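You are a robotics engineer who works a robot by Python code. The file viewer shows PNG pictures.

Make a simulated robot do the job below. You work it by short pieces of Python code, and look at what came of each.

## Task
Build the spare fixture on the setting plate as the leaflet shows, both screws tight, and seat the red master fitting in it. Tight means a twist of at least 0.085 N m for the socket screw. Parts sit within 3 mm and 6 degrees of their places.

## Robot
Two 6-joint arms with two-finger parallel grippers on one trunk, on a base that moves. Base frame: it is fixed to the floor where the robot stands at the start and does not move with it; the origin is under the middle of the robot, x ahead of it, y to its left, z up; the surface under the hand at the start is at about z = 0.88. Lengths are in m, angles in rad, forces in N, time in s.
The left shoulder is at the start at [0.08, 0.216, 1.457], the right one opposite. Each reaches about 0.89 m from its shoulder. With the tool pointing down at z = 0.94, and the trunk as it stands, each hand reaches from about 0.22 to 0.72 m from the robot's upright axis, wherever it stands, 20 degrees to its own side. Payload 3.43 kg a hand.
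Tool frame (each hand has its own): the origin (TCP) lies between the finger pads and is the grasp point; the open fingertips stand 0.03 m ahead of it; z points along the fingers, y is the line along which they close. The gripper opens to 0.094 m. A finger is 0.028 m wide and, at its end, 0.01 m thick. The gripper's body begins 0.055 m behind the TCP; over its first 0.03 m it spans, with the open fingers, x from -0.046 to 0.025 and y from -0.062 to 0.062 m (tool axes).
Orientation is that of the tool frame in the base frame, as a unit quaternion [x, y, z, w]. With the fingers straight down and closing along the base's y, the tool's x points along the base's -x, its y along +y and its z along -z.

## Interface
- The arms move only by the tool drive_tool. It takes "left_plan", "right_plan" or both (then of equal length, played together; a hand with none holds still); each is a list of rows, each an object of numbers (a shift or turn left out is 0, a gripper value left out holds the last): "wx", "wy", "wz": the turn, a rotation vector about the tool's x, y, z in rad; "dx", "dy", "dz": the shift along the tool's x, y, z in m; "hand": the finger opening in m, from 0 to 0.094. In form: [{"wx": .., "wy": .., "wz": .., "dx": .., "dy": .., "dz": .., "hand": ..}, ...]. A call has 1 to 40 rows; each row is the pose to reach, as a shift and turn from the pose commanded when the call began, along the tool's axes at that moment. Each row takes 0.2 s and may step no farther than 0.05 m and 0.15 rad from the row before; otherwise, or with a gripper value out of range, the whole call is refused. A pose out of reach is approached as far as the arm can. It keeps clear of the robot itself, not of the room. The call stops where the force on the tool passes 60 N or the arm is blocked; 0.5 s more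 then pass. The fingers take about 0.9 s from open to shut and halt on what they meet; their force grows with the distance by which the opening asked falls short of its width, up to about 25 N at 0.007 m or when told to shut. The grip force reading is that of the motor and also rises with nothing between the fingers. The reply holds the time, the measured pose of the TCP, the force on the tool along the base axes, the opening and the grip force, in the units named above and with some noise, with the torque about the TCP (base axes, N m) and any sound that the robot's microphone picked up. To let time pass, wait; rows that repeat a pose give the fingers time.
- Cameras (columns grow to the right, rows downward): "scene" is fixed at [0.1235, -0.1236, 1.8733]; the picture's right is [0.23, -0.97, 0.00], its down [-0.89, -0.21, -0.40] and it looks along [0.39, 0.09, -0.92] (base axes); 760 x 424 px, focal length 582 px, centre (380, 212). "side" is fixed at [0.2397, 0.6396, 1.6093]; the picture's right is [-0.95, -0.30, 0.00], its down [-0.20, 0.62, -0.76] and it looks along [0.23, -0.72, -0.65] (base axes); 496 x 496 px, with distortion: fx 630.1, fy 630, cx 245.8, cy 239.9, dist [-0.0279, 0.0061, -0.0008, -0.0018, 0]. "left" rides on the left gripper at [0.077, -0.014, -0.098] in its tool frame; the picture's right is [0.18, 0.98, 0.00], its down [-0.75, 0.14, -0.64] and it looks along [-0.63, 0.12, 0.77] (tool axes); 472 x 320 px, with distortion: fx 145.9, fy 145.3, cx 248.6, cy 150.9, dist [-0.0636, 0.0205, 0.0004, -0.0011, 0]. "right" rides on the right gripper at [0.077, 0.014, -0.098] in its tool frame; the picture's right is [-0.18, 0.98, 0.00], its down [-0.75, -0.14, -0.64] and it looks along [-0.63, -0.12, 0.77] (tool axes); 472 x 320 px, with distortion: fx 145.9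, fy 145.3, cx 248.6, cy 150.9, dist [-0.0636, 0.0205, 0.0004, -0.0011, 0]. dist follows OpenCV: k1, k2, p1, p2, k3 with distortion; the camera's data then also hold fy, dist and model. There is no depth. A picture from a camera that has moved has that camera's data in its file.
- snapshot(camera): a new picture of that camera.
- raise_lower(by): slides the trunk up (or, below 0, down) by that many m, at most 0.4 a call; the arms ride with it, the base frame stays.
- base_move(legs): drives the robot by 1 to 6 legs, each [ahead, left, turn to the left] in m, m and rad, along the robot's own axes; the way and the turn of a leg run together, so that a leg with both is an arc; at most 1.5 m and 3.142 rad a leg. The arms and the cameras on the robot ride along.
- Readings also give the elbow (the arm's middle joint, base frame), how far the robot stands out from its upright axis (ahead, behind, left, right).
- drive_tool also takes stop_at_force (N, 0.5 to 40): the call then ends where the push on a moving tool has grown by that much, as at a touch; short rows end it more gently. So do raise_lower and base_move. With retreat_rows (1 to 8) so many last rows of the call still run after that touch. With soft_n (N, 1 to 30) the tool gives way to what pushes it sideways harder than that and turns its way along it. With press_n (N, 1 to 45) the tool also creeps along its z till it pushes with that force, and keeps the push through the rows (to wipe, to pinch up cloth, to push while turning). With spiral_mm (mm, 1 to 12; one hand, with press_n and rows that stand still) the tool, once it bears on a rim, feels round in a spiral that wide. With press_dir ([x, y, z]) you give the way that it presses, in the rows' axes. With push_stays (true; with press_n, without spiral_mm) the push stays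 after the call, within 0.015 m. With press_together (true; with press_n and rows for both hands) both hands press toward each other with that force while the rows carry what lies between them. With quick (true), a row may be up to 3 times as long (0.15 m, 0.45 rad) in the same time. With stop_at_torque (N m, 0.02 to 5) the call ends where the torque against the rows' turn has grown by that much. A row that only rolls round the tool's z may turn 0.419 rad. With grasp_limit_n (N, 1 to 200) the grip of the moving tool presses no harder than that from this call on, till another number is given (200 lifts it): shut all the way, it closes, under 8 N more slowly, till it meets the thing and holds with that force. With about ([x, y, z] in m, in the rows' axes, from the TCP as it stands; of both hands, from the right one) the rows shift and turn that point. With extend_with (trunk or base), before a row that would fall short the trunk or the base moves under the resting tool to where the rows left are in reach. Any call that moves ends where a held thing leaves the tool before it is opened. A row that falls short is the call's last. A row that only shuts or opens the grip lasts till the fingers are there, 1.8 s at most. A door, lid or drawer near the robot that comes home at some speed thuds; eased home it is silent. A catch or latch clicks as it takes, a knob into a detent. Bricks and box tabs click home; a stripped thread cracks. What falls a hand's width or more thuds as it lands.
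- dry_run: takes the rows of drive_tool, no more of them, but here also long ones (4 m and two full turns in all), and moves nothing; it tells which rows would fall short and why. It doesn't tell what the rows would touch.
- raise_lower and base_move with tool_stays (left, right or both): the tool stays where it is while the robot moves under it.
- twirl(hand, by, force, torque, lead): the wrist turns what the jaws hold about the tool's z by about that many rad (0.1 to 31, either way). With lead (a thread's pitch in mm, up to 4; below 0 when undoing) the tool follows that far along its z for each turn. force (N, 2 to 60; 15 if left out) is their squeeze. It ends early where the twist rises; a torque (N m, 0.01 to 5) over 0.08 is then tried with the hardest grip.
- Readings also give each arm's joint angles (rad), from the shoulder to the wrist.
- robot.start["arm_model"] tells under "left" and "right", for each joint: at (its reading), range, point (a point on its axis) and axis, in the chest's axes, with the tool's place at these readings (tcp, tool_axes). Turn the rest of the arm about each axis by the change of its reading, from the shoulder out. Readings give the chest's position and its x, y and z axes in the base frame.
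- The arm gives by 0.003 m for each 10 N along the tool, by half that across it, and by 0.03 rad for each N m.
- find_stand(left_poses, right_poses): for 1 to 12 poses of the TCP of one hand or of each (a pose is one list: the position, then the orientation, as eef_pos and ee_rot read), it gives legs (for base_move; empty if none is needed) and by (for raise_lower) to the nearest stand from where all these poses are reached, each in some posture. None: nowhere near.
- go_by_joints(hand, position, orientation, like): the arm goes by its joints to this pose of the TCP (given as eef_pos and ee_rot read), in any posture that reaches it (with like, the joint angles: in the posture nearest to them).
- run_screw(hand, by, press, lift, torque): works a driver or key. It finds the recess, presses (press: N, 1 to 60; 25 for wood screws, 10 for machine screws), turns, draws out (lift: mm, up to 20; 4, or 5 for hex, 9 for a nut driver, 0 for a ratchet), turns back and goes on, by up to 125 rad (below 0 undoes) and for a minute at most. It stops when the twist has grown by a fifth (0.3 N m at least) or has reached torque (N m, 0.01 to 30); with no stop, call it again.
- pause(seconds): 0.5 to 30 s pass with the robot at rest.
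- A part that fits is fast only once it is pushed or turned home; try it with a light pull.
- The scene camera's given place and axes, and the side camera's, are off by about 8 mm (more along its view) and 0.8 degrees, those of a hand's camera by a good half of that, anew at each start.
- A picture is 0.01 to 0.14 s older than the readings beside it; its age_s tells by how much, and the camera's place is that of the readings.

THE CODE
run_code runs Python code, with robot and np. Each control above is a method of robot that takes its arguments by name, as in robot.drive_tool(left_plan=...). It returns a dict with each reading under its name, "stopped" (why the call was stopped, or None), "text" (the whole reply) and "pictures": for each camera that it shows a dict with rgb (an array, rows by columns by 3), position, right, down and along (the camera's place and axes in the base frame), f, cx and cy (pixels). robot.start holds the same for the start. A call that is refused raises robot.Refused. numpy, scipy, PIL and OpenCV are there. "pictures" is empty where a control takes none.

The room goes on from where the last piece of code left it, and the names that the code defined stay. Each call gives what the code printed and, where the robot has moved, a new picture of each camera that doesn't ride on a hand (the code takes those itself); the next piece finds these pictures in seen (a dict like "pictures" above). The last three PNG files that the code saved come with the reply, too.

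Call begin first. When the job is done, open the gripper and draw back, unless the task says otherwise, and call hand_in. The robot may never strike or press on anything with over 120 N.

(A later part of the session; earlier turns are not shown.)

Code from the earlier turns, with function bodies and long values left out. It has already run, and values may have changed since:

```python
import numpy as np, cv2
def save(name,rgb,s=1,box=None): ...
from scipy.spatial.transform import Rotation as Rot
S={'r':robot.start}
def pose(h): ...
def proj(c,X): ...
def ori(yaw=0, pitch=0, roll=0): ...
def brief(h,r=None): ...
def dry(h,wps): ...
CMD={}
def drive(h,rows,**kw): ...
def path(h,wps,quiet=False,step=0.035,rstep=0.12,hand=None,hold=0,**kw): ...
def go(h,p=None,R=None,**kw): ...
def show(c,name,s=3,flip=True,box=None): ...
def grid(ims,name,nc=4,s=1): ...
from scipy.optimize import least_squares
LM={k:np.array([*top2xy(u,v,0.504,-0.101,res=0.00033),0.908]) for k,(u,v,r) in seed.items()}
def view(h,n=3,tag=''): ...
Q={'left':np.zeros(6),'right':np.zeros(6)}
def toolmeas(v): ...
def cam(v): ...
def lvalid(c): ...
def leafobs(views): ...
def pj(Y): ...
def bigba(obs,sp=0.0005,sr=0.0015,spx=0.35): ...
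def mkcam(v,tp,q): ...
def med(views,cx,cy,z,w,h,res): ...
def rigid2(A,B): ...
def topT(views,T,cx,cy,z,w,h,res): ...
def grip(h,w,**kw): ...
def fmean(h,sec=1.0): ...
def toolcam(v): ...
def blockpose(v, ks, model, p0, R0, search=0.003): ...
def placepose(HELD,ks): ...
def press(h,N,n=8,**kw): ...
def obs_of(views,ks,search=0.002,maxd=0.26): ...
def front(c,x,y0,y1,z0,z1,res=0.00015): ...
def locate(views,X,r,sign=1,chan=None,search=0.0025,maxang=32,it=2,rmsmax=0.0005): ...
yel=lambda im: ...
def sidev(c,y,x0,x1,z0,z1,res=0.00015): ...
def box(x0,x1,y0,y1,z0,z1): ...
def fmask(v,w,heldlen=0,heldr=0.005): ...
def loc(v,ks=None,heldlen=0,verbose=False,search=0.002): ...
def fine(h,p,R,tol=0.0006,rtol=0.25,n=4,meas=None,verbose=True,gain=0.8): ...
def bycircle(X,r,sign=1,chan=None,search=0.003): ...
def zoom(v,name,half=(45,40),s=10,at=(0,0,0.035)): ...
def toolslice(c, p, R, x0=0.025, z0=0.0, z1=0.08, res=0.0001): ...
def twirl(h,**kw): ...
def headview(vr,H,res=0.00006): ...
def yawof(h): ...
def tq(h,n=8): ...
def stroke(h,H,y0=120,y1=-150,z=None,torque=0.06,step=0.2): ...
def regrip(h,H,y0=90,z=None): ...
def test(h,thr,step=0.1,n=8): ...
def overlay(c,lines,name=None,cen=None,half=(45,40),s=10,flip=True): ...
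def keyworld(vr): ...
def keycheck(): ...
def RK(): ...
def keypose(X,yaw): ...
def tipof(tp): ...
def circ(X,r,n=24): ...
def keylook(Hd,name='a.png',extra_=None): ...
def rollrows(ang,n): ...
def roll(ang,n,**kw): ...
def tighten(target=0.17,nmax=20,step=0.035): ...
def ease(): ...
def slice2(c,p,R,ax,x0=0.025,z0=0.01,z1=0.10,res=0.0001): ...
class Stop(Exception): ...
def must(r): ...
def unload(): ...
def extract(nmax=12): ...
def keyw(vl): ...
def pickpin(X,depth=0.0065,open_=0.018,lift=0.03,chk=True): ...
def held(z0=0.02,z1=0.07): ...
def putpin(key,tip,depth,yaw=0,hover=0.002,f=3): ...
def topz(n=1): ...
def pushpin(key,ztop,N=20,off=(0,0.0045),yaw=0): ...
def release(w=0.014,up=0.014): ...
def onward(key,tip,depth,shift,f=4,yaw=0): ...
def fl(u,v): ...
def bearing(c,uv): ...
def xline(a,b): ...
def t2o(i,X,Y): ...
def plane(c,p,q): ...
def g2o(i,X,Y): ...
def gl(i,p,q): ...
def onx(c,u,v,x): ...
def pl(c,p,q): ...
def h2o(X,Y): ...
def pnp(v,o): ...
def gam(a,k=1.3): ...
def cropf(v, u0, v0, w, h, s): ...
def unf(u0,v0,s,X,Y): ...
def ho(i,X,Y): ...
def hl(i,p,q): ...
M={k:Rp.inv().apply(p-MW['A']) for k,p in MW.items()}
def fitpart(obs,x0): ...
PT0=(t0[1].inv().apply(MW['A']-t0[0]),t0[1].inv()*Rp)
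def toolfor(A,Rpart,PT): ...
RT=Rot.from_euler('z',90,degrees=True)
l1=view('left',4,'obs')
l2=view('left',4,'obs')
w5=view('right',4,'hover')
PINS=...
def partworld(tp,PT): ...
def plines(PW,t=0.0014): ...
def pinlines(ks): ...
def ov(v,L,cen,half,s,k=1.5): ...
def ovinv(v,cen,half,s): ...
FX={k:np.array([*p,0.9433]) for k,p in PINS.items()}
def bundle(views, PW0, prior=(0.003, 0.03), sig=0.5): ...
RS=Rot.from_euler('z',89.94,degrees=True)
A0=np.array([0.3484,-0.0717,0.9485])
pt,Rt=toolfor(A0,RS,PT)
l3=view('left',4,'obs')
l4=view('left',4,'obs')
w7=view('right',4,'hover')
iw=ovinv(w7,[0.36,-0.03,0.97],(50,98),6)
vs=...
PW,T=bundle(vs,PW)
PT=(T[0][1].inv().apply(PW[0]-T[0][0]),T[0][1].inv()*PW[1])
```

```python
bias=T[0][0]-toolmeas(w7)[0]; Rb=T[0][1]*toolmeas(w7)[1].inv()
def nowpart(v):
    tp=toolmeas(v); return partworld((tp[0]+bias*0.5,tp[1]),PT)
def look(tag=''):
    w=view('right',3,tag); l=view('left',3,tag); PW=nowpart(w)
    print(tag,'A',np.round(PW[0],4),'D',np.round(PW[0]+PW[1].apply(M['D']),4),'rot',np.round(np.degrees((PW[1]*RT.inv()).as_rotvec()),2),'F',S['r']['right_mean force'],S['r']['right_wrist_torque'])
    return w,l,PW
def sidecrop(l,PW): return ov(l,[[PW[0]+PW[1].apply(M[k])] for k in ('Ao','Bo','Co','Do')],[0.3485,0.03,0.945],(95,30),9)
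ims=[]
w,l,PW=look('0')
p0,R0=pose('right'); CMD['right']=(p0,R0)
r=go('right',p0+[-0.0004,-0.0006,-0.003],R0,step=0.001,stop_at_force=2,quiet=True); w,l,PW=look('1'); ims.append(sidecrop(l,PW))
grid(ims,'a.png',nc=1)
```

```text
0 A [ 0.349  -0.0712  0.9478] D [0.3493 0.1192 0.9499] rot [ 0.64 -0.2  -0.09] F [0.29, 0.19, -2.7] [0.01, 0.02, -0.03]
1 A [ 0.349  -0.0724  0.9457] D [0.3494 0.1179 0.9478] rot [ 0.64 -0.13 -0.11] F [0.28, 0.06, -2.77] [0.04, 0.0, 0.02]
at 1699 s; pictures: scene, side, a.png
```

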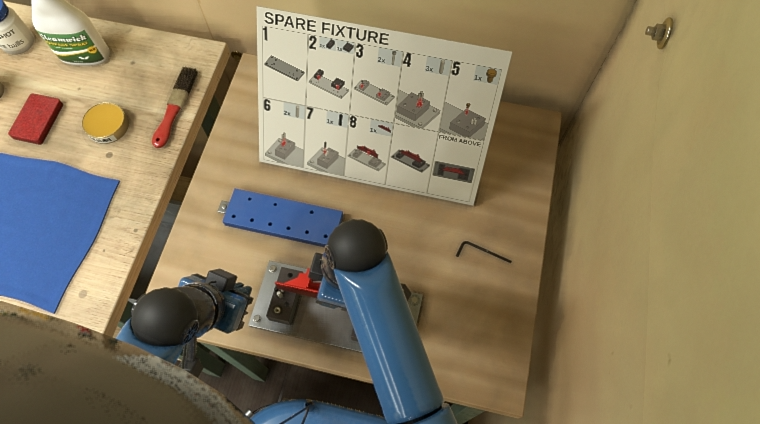

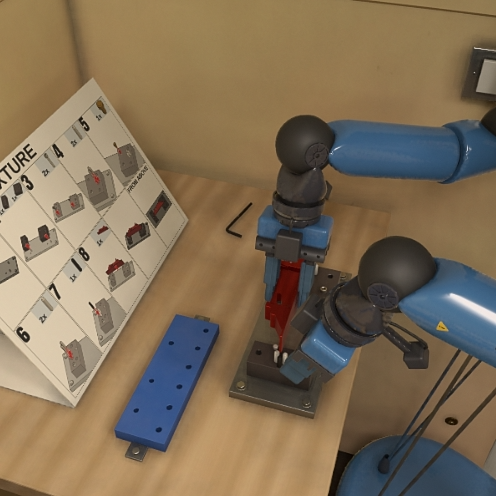

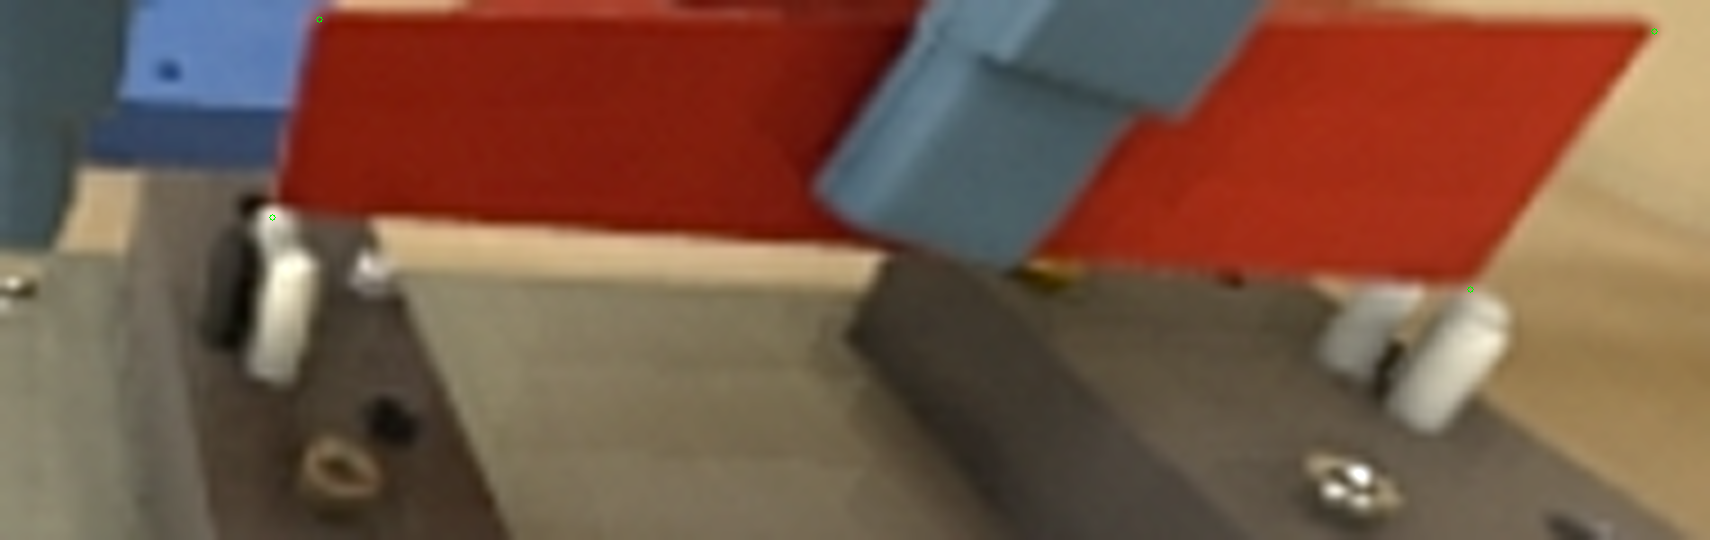

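```python
ims=[]
for i in range(3):
    mid=PW[0]+PW[1].apply(M['D'])/2; e=np.array([0.3485,0.0235])-mid[:2]
    p0,R0=CMD['right']
    r=go('right',p0+[*np.clip(e*0.5,-0.0005,0.0005),-0.003],R0,step=0.001,stop_at_force=2,quiet=True); w,l,PW=look(str(i+2)); ims.append(sidecrop(l,PW))
    if r['stopped'] or S['r']['right_mean force'][2]>-2.0: break
grid(ims,'a.png',nc=1)
```

```text
2 A [ 0.3487 -0.0725  0.9431] D [0.349  0.1178 0.9453] rot [ 0.65 -0.17 -0.09] F [0.1, -0.06, -2.86] [0.03, -0.01, -0.04]
3 A [ 0.3479 -0.0722  0.9388] D [0.3483 0.1182 0.9409] rot [ 0.65 -0.18 -0.12] F [-0.09, -0.11, -2.95] [0.02, -0.01, -0.02]
4 A [ 0.3483 -0.0719  0.9377] D [0.3487 0.1184 0.9398] rot [ 0.62 -0.18 -0.12] F [0.13, -0.06, -3.15] [0.0, -0.03, 0.01]
at 1705 s; pictures: scene, side, a.png
```

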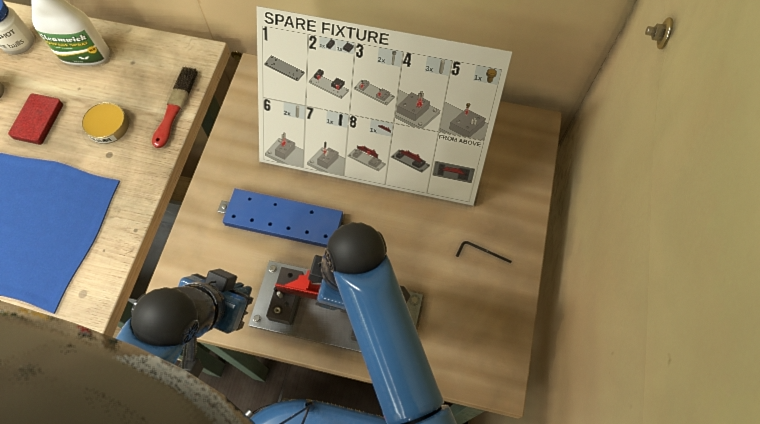

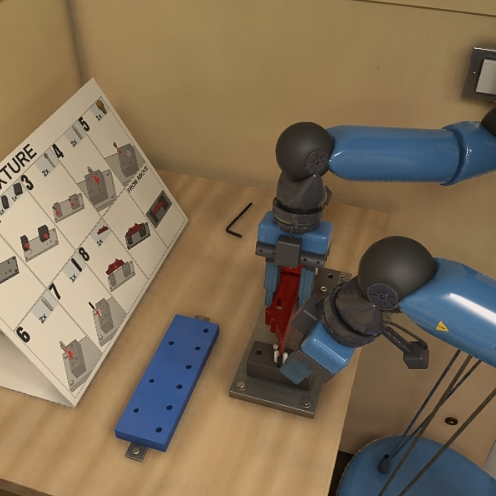

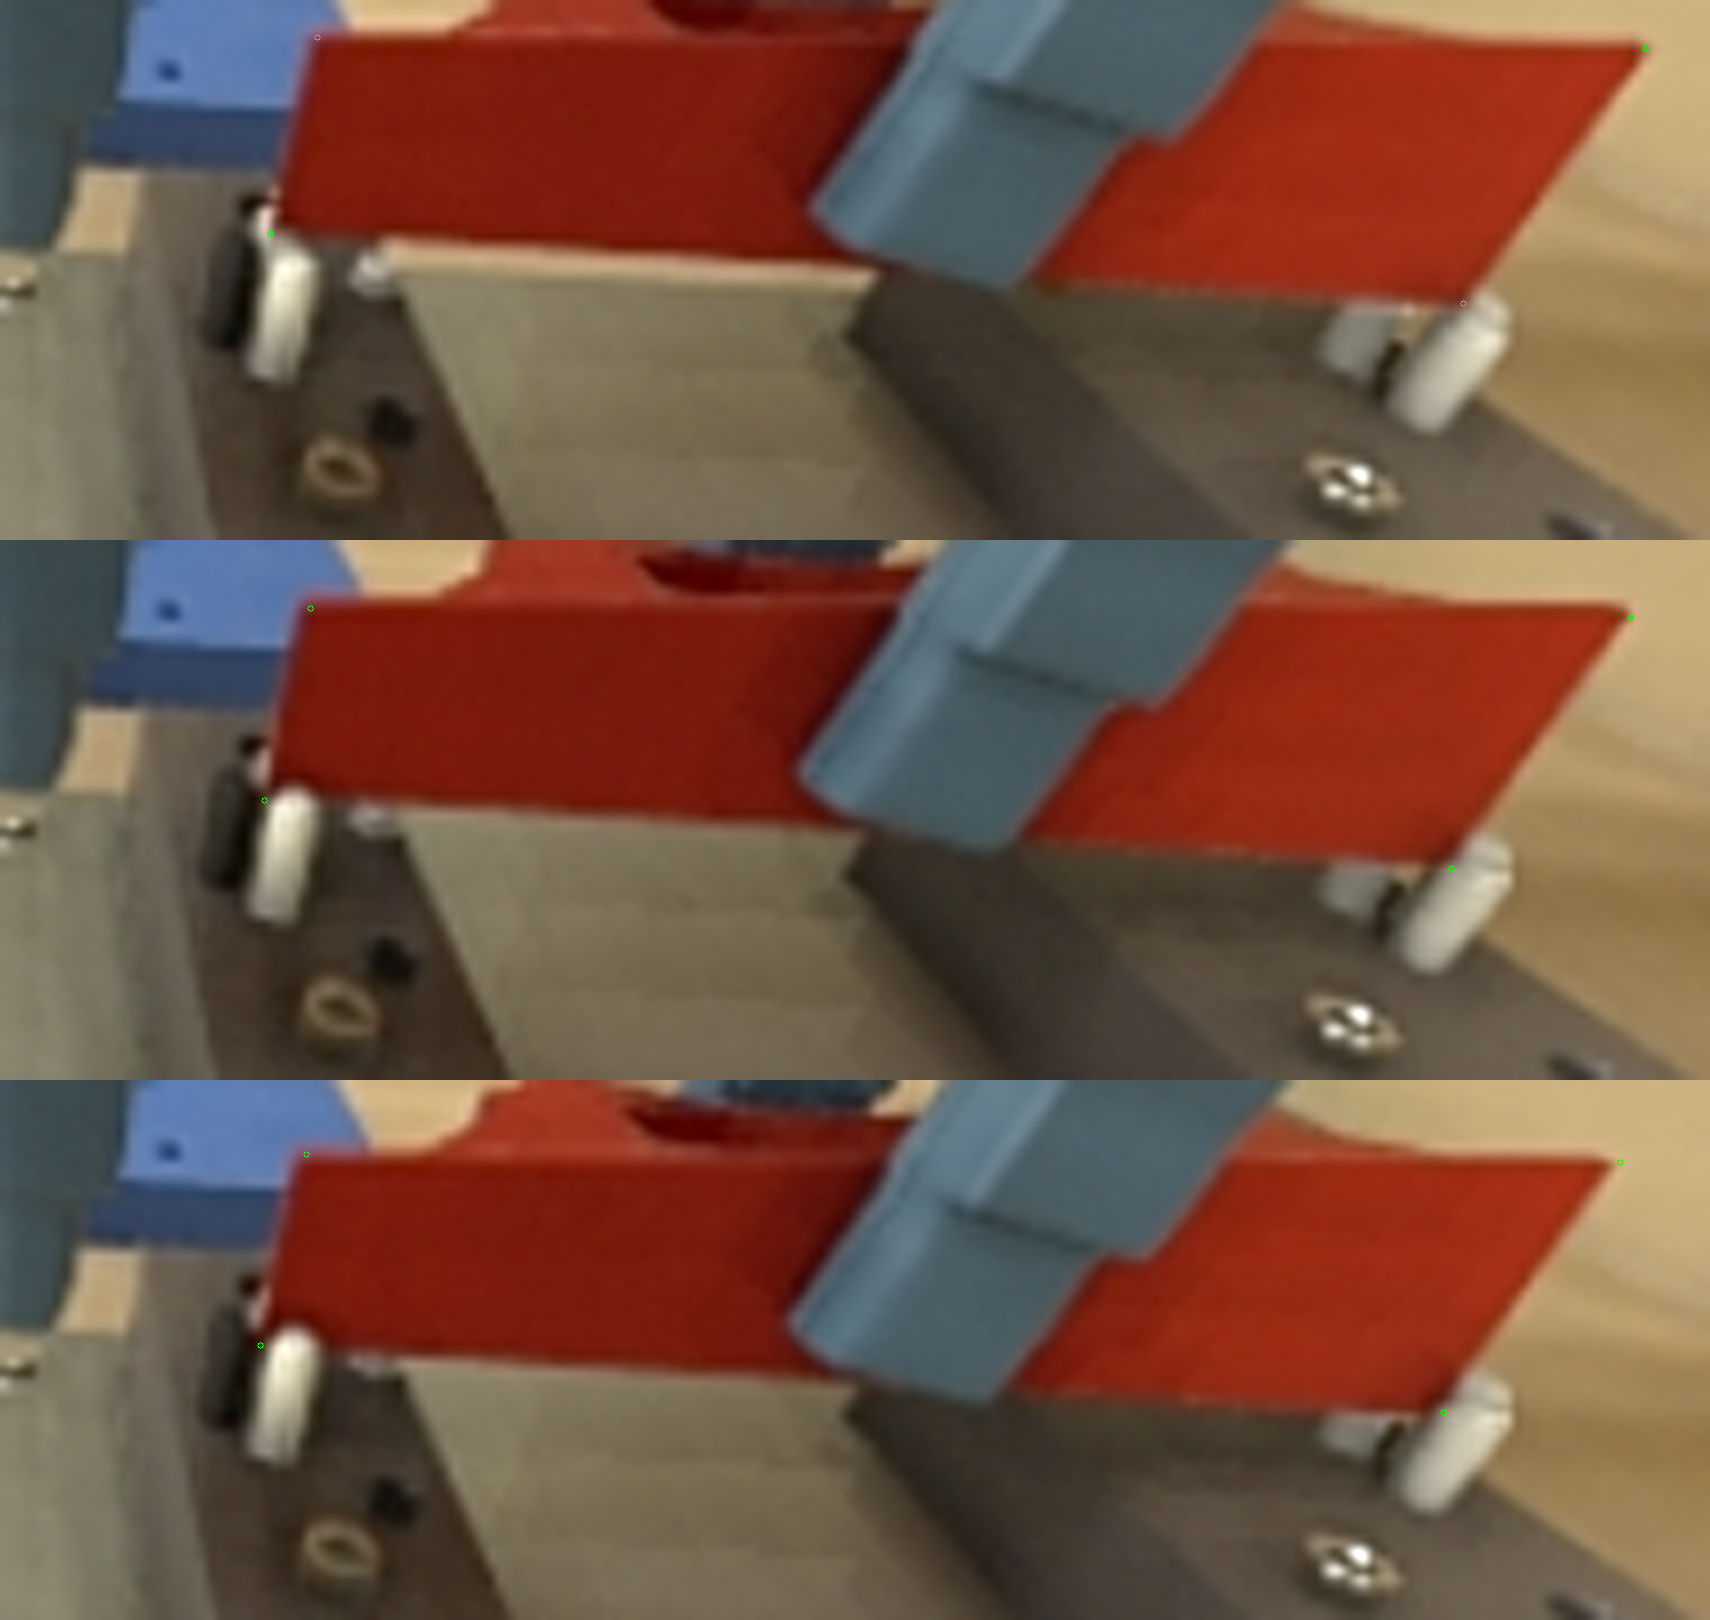

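```python
ims=[]
for i in range(8):
    mid=PW[0]+PW[1].apply(M['D'])/2; e=np.array([0.3485,0.0235])-mid[:2]
    p0,R0=CMD['right']
    r=go('right',p0+[*np.clip(e*0.4,-0.0004,0.0004),-0.002],R0,step=0.001,stop_at_force=3.5,quiet=True); w,l,PW=look(str(i+5)); ims.append(sidecrop(l,PW))
    if r['stopped'] or S['r']['right_mean force'][2]>-0.8: break
grid(ims[-3:],'a.png',nc=1); show(w,'b.png')
```

```text
5 A [ 0.3485 -0.0702  0.9351] D [0.3489 0.1202 0.9373] rot [ 0.68 -0.16 -0.13] F [-0.1, 0.16, -2.87] [0.01, 0.02, -0.02]
6 A [ 0.3483 -0.0724  0.9325] D [0.3487 0.118  0.9344] rot [ 0.59 -0.14 -0.14] F [0.11, -0.03, -3.22] [0.02, -0.03, -0.01]
7 A [ 0.3483 -0.0714  0.9297] D [0.3488 0.1189 0.9317] rot [ 0.62 -0.2  -0.15] F [0.31, 0.33, -2.93] [0.01, -0.02, 0.02]
8 A [ 0.3479 -0.0723  0.927 ] D [0.3482 0.118  0.929 ] rot [ 0.62 -0.17 -0.08] F [0.05, -0.32, -3.07] [0.0, -0.01, 0.0]
9 A [ 0.348  -0.0704  0.9251] D [0.3483 0.1199 0.9271] rot [ 0.62 -0.16 -0.07] F [0.22, 0.09, -3.13] [-0.01, -0.03, 0.01]
10 A [ 0.349  -0.0717  0.9253] D [0.3493 0.1187 0.9268] rot [ 0.43 -0.26 -0.08] F [-0.27, 0.07, -1.0] [-0.04, 0.0, -0.01]
  >> ["stopped in row 3 (right hand): the force on the tool changed by as much as was asked; the commanded pose now lies on the row's line, as far along as the tool got"]
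t=1718.7 right p=[0.365  0.0233 0.9646] z=[ 0.0011  0.2233 -0.9747] yaw=90.2 F=[0.0, 0.1, -3.2] T=[-0.05, -0.01, 0.01] w=0.0367 gf=23.6 stop=stopped in row 3 (right hand): the force on the tool changed by as much as was asked; the commanded pose now lies on the row's line, as far along as the tool got
     err mm/deg [0. 0. 0.] [0. 0. 0.]
11 A [ 0.3491 -0.0716  0.9252] D [0.3492 0.1187 0.9268] rot [ 0.47 -0.24 -0.04] F [0.04, 0.2, -2.49] [-0.05, -0.02, -0.02]
at 1720 s; pictures: scene, side, a.png, b.png
```

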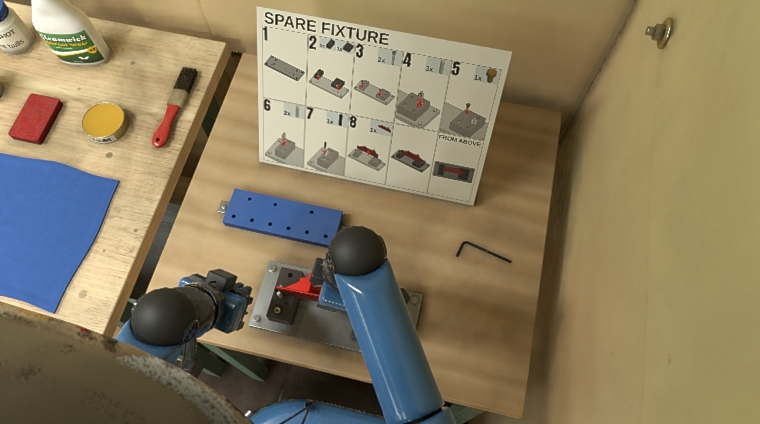

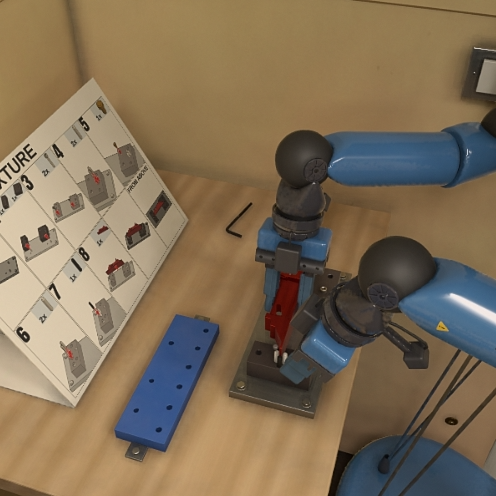

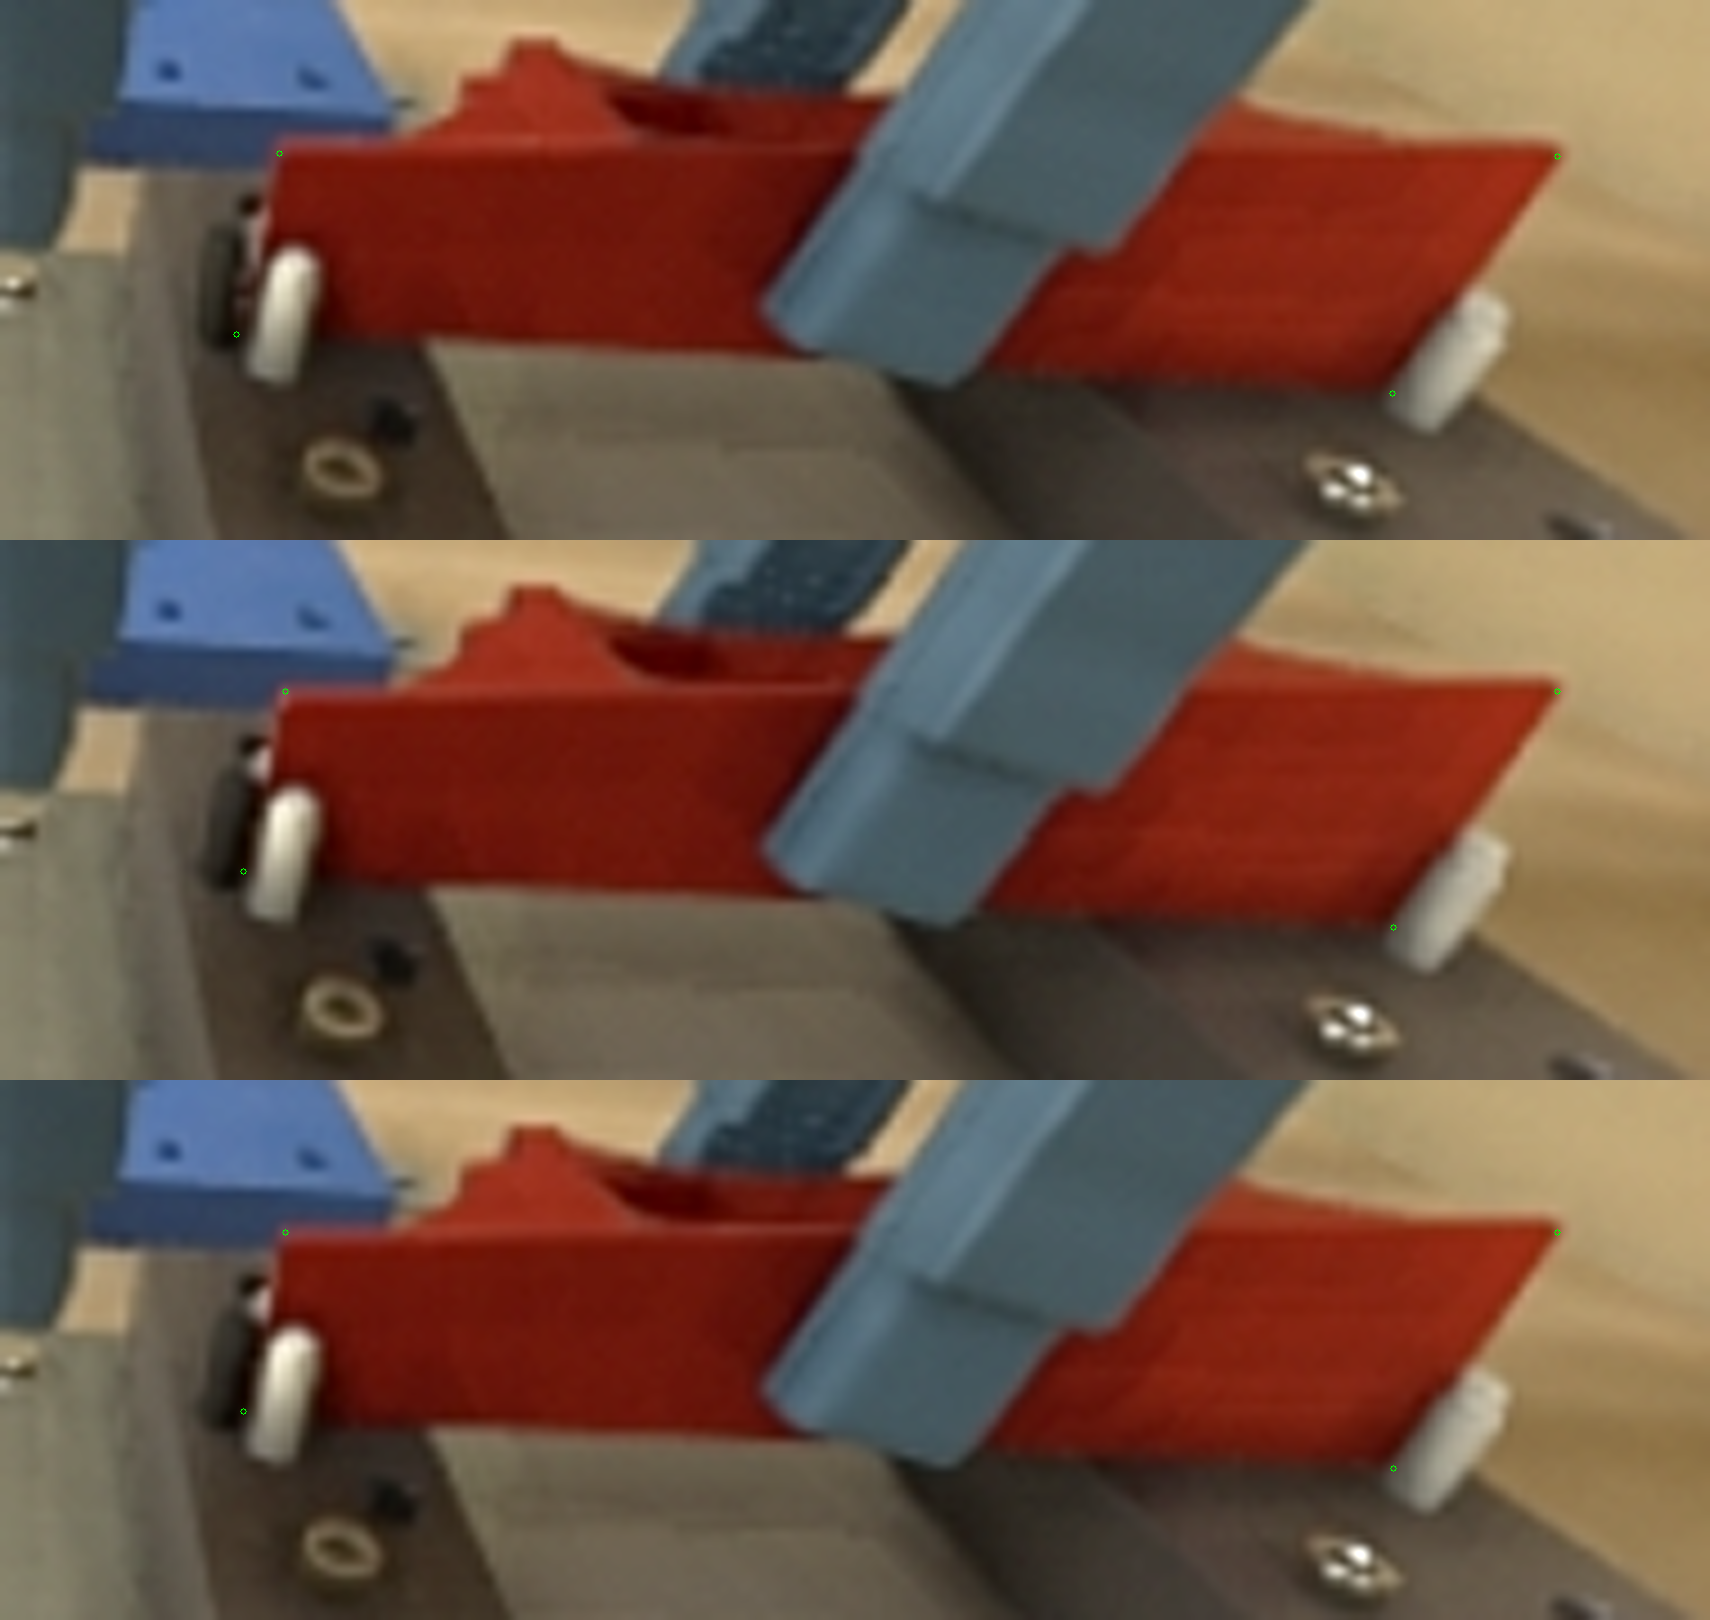

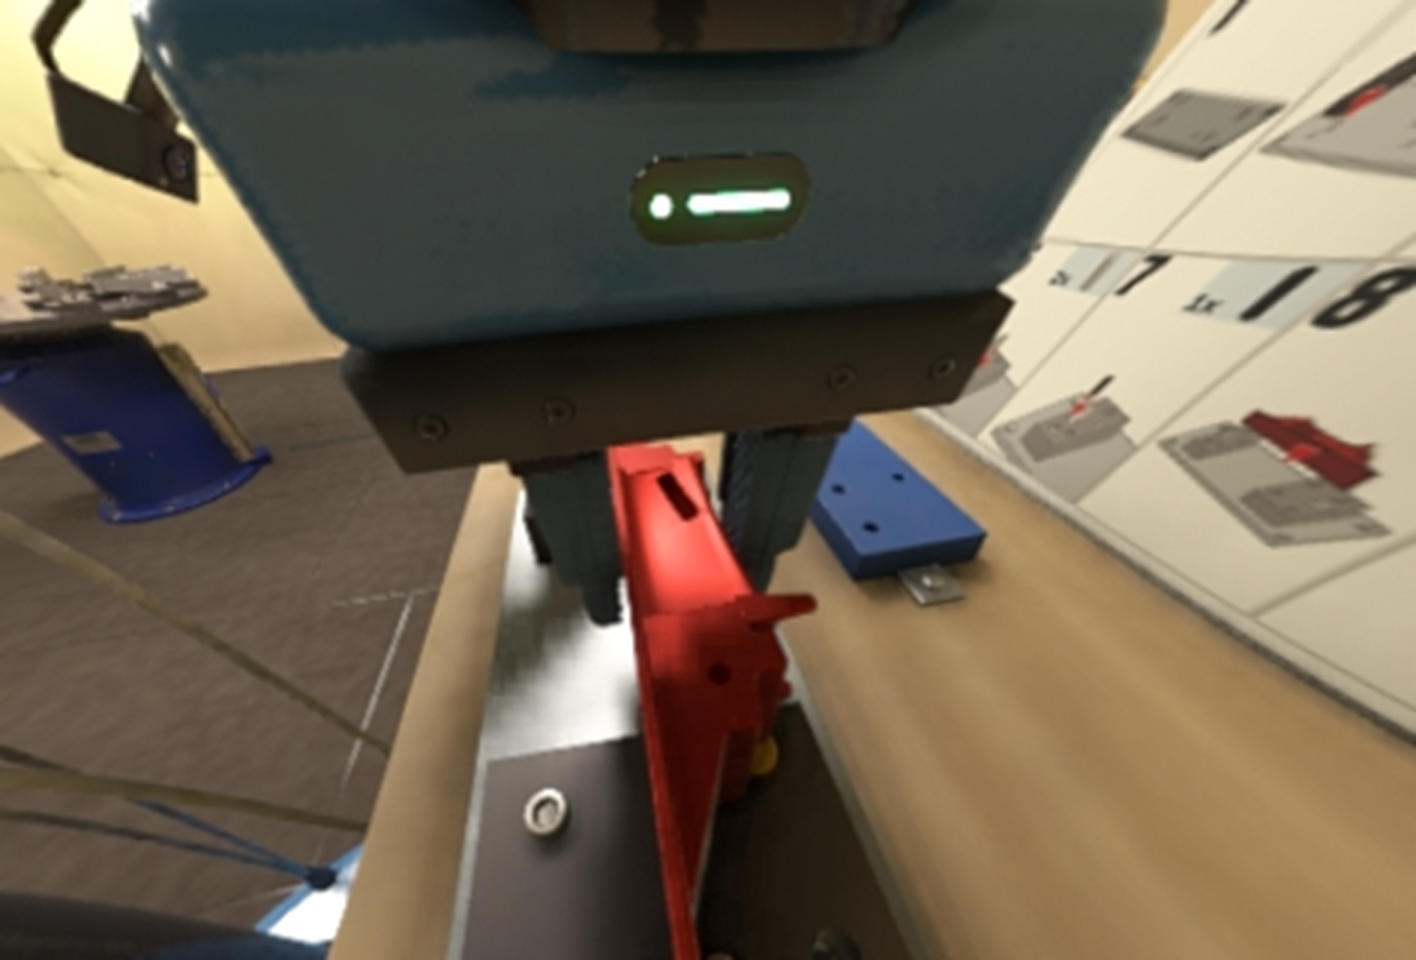

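```python
for i in range(5):
    p0,R0=CMD['right']; go('right',p0-[0,0,0.0008],R0,quiet=True); F,T_=fmean('right',0.8); print(pose('right')[0],F,T_)
    if F[2]>0: break
w,l,PW=look('seat'); ims=[sidecrop(l,PW)]
r=drive('right',[{'hand':0.041},{'hand':0.045},{'hand':0.05},{'hand':0.058}]); brief('right')
w,l,_=look('open'); ims.append(sidecrop(l,PW))
p0,R0=CMD['right']; must(go('right',p0+[0,0,0.06],R0,step=0.008,stop_at_force=2.5))
l5=view('left',4,'final'); ims.append(sidecrop(l5,PW))
grid(ims,'a.png',nc=1)
```

```text
[0.3654 0.0235 0.9645] [ 0.8  0.5 -2.5] [ 0.   -0.02  0.  ]
[0.3654 0.0235 0.9645] [-0.3  0.1  0.7] [-0.02 -0.02  0.  ]
seat A [ 0.3491 -0.0717  0.9252] D [0.3492 0.1187 0.9268] rot [ 0.48 -0.26 -0.03] F [-0.24, -0.13, 0.55] [-0.04, 0.01, 0.01]
t=1724.6 right p=[0.3636 0.0227 0.9624] z=[ 0.0006  0.2235 -0.9747] yaw=90.4 F=[-0.5, -0.3, 0.6] T=[0.0, 0.02, -0.03] w=0.058 gf=0.0 stop=None
open A [ 0.3486 -0.0719  0.924 ] D [0.3489 0.1185 0.9258] rot [ 0.55 -0.22 -0.09] F [0.25, 0.28, -0.21] [0.02, -0.02, -0.02]
t=1728.5 right p=[0.3627 0.0219 1.0225] z=[ 0.0006  0.2235 -0.9747] yaw=90.4 F=[-0.2, 0.2, -0.6] T=[0.0, 0.02, 0.01] w=0.058 gf=0.0 stop=None
     err mm/deg [-2.3 -1.4 -0.5] [ 0.01 -0.03  0.24]
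at 1729 s; pictures: scene, side, a.png
```

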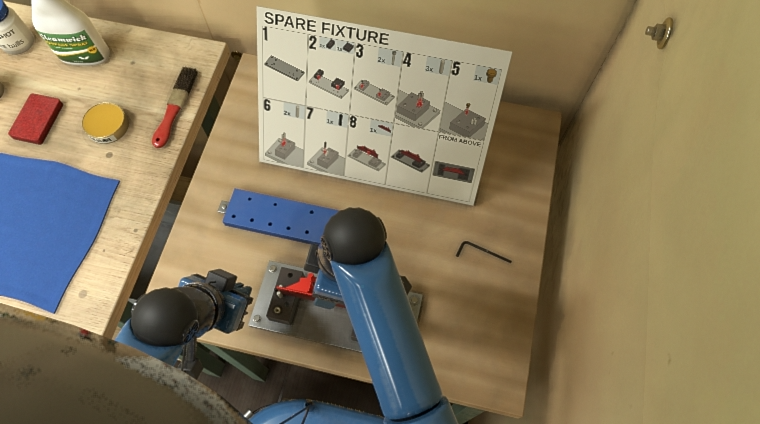

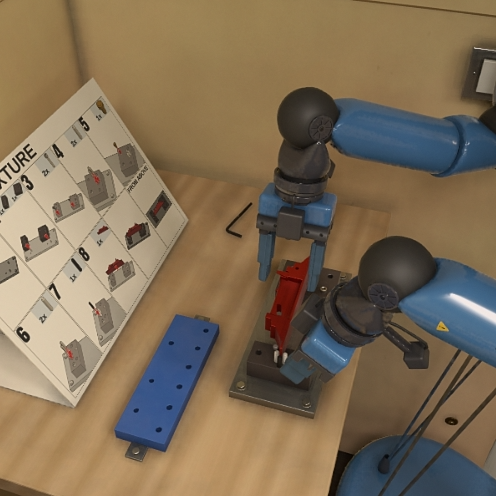

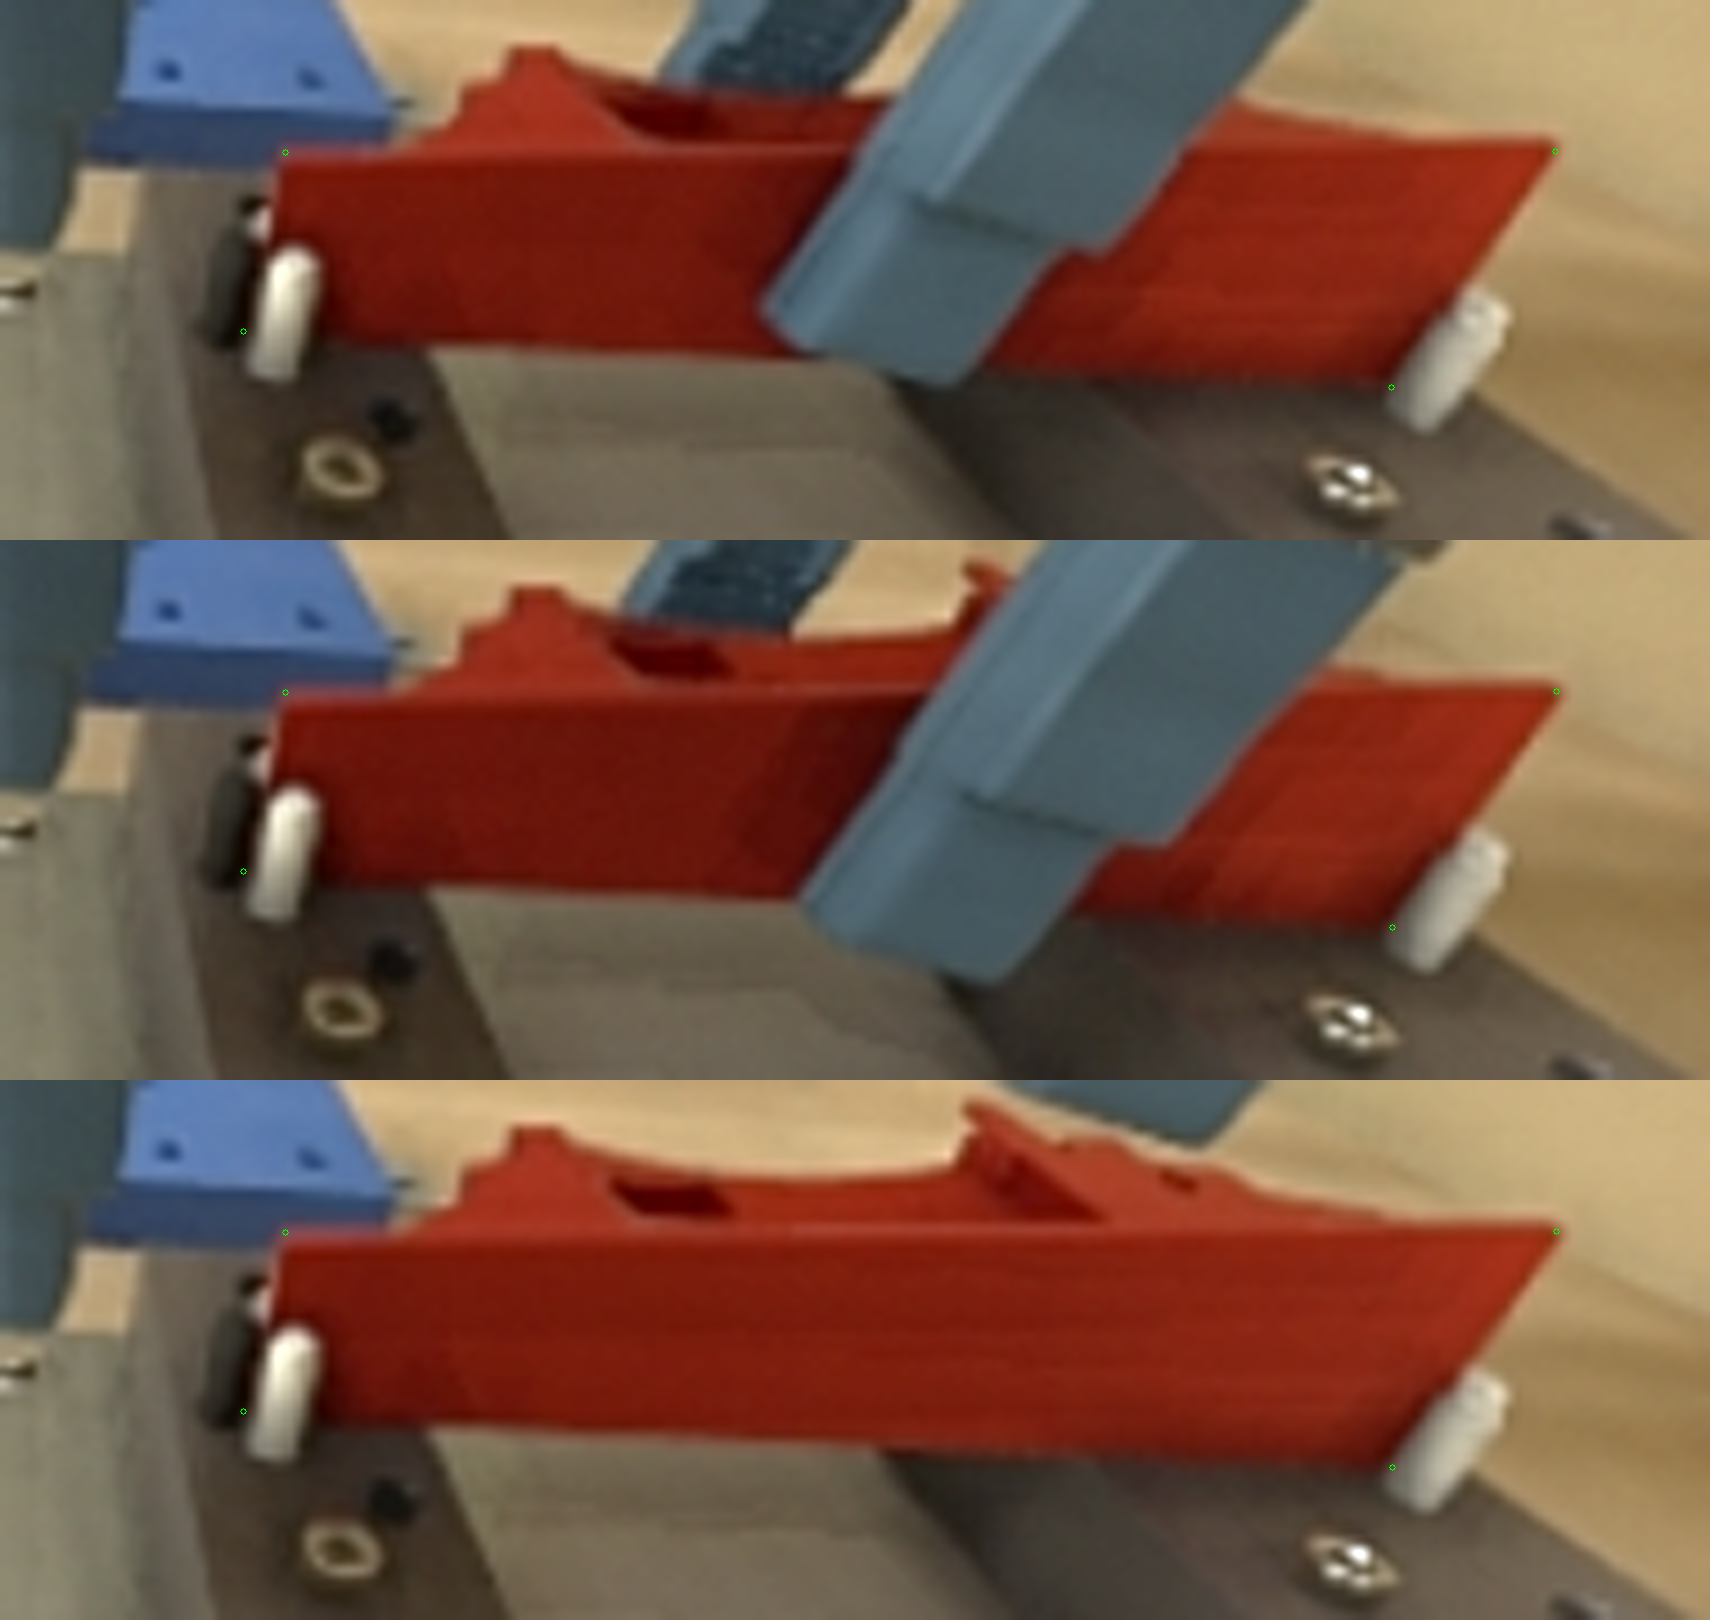

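```python
must(path('left',[([0.33,0.19,1.01],ori(-40,28)),([0.355,0.19,1.005],ori(-80,32))],quiet=True))
must(go('left',[0.362,0.17,0.99],ori(-90,35),quiet=True,hand=0.094))
must(go('right',[0.363,-0.06,1.02],ori(90,15),quiet=True,hand=0.094))
r1=view('right',4,'final')
must(go('right',[0.363,-0.12,0.99],ori(90,35),quiet=True))
r2=view('right',4,'final'); l6=view('left',4,'final')
wp=[([0.42,-0.11,1.0],ori(115,28)),([0.44,-0.08,0.995],ori(135,25))]
t=dry('right',wp); print(t)
if 'every row' in t: must(path('right',wp,quiet=True))
r3=view('right',4,'final')
PS=(np.array([0.3485,-0.0717,0.9252]),RS)
def mk(PW): return [[PW[0]+PW[1].apply(M[k])] for k in ('A','B','C','D','hole','spT','spB','step1','step2','G1','G2')]+[[FX[k]] for k in list(PINS)+['btn','sw','sn']]
save('a.png',np.hstack([ov(l6,mk(PS),[0.352,0.11,0.94],(35,42),12,1.3),ov(r2,mk(PS),[0.355,-0.06,0.945],(35,42),12,1.2)]))
save('b.png',np.hstack([ov(r1,mk(PS),[0.355,-0.02,0.945],(45,75),7,1.1),ov(r3,mk(PS),[0.355,0.0,0.945],(85,75),7,1.1)]))
```

```text
every row is in reach
at 1739 s; pictures: scene, side, a.png, b.png
```

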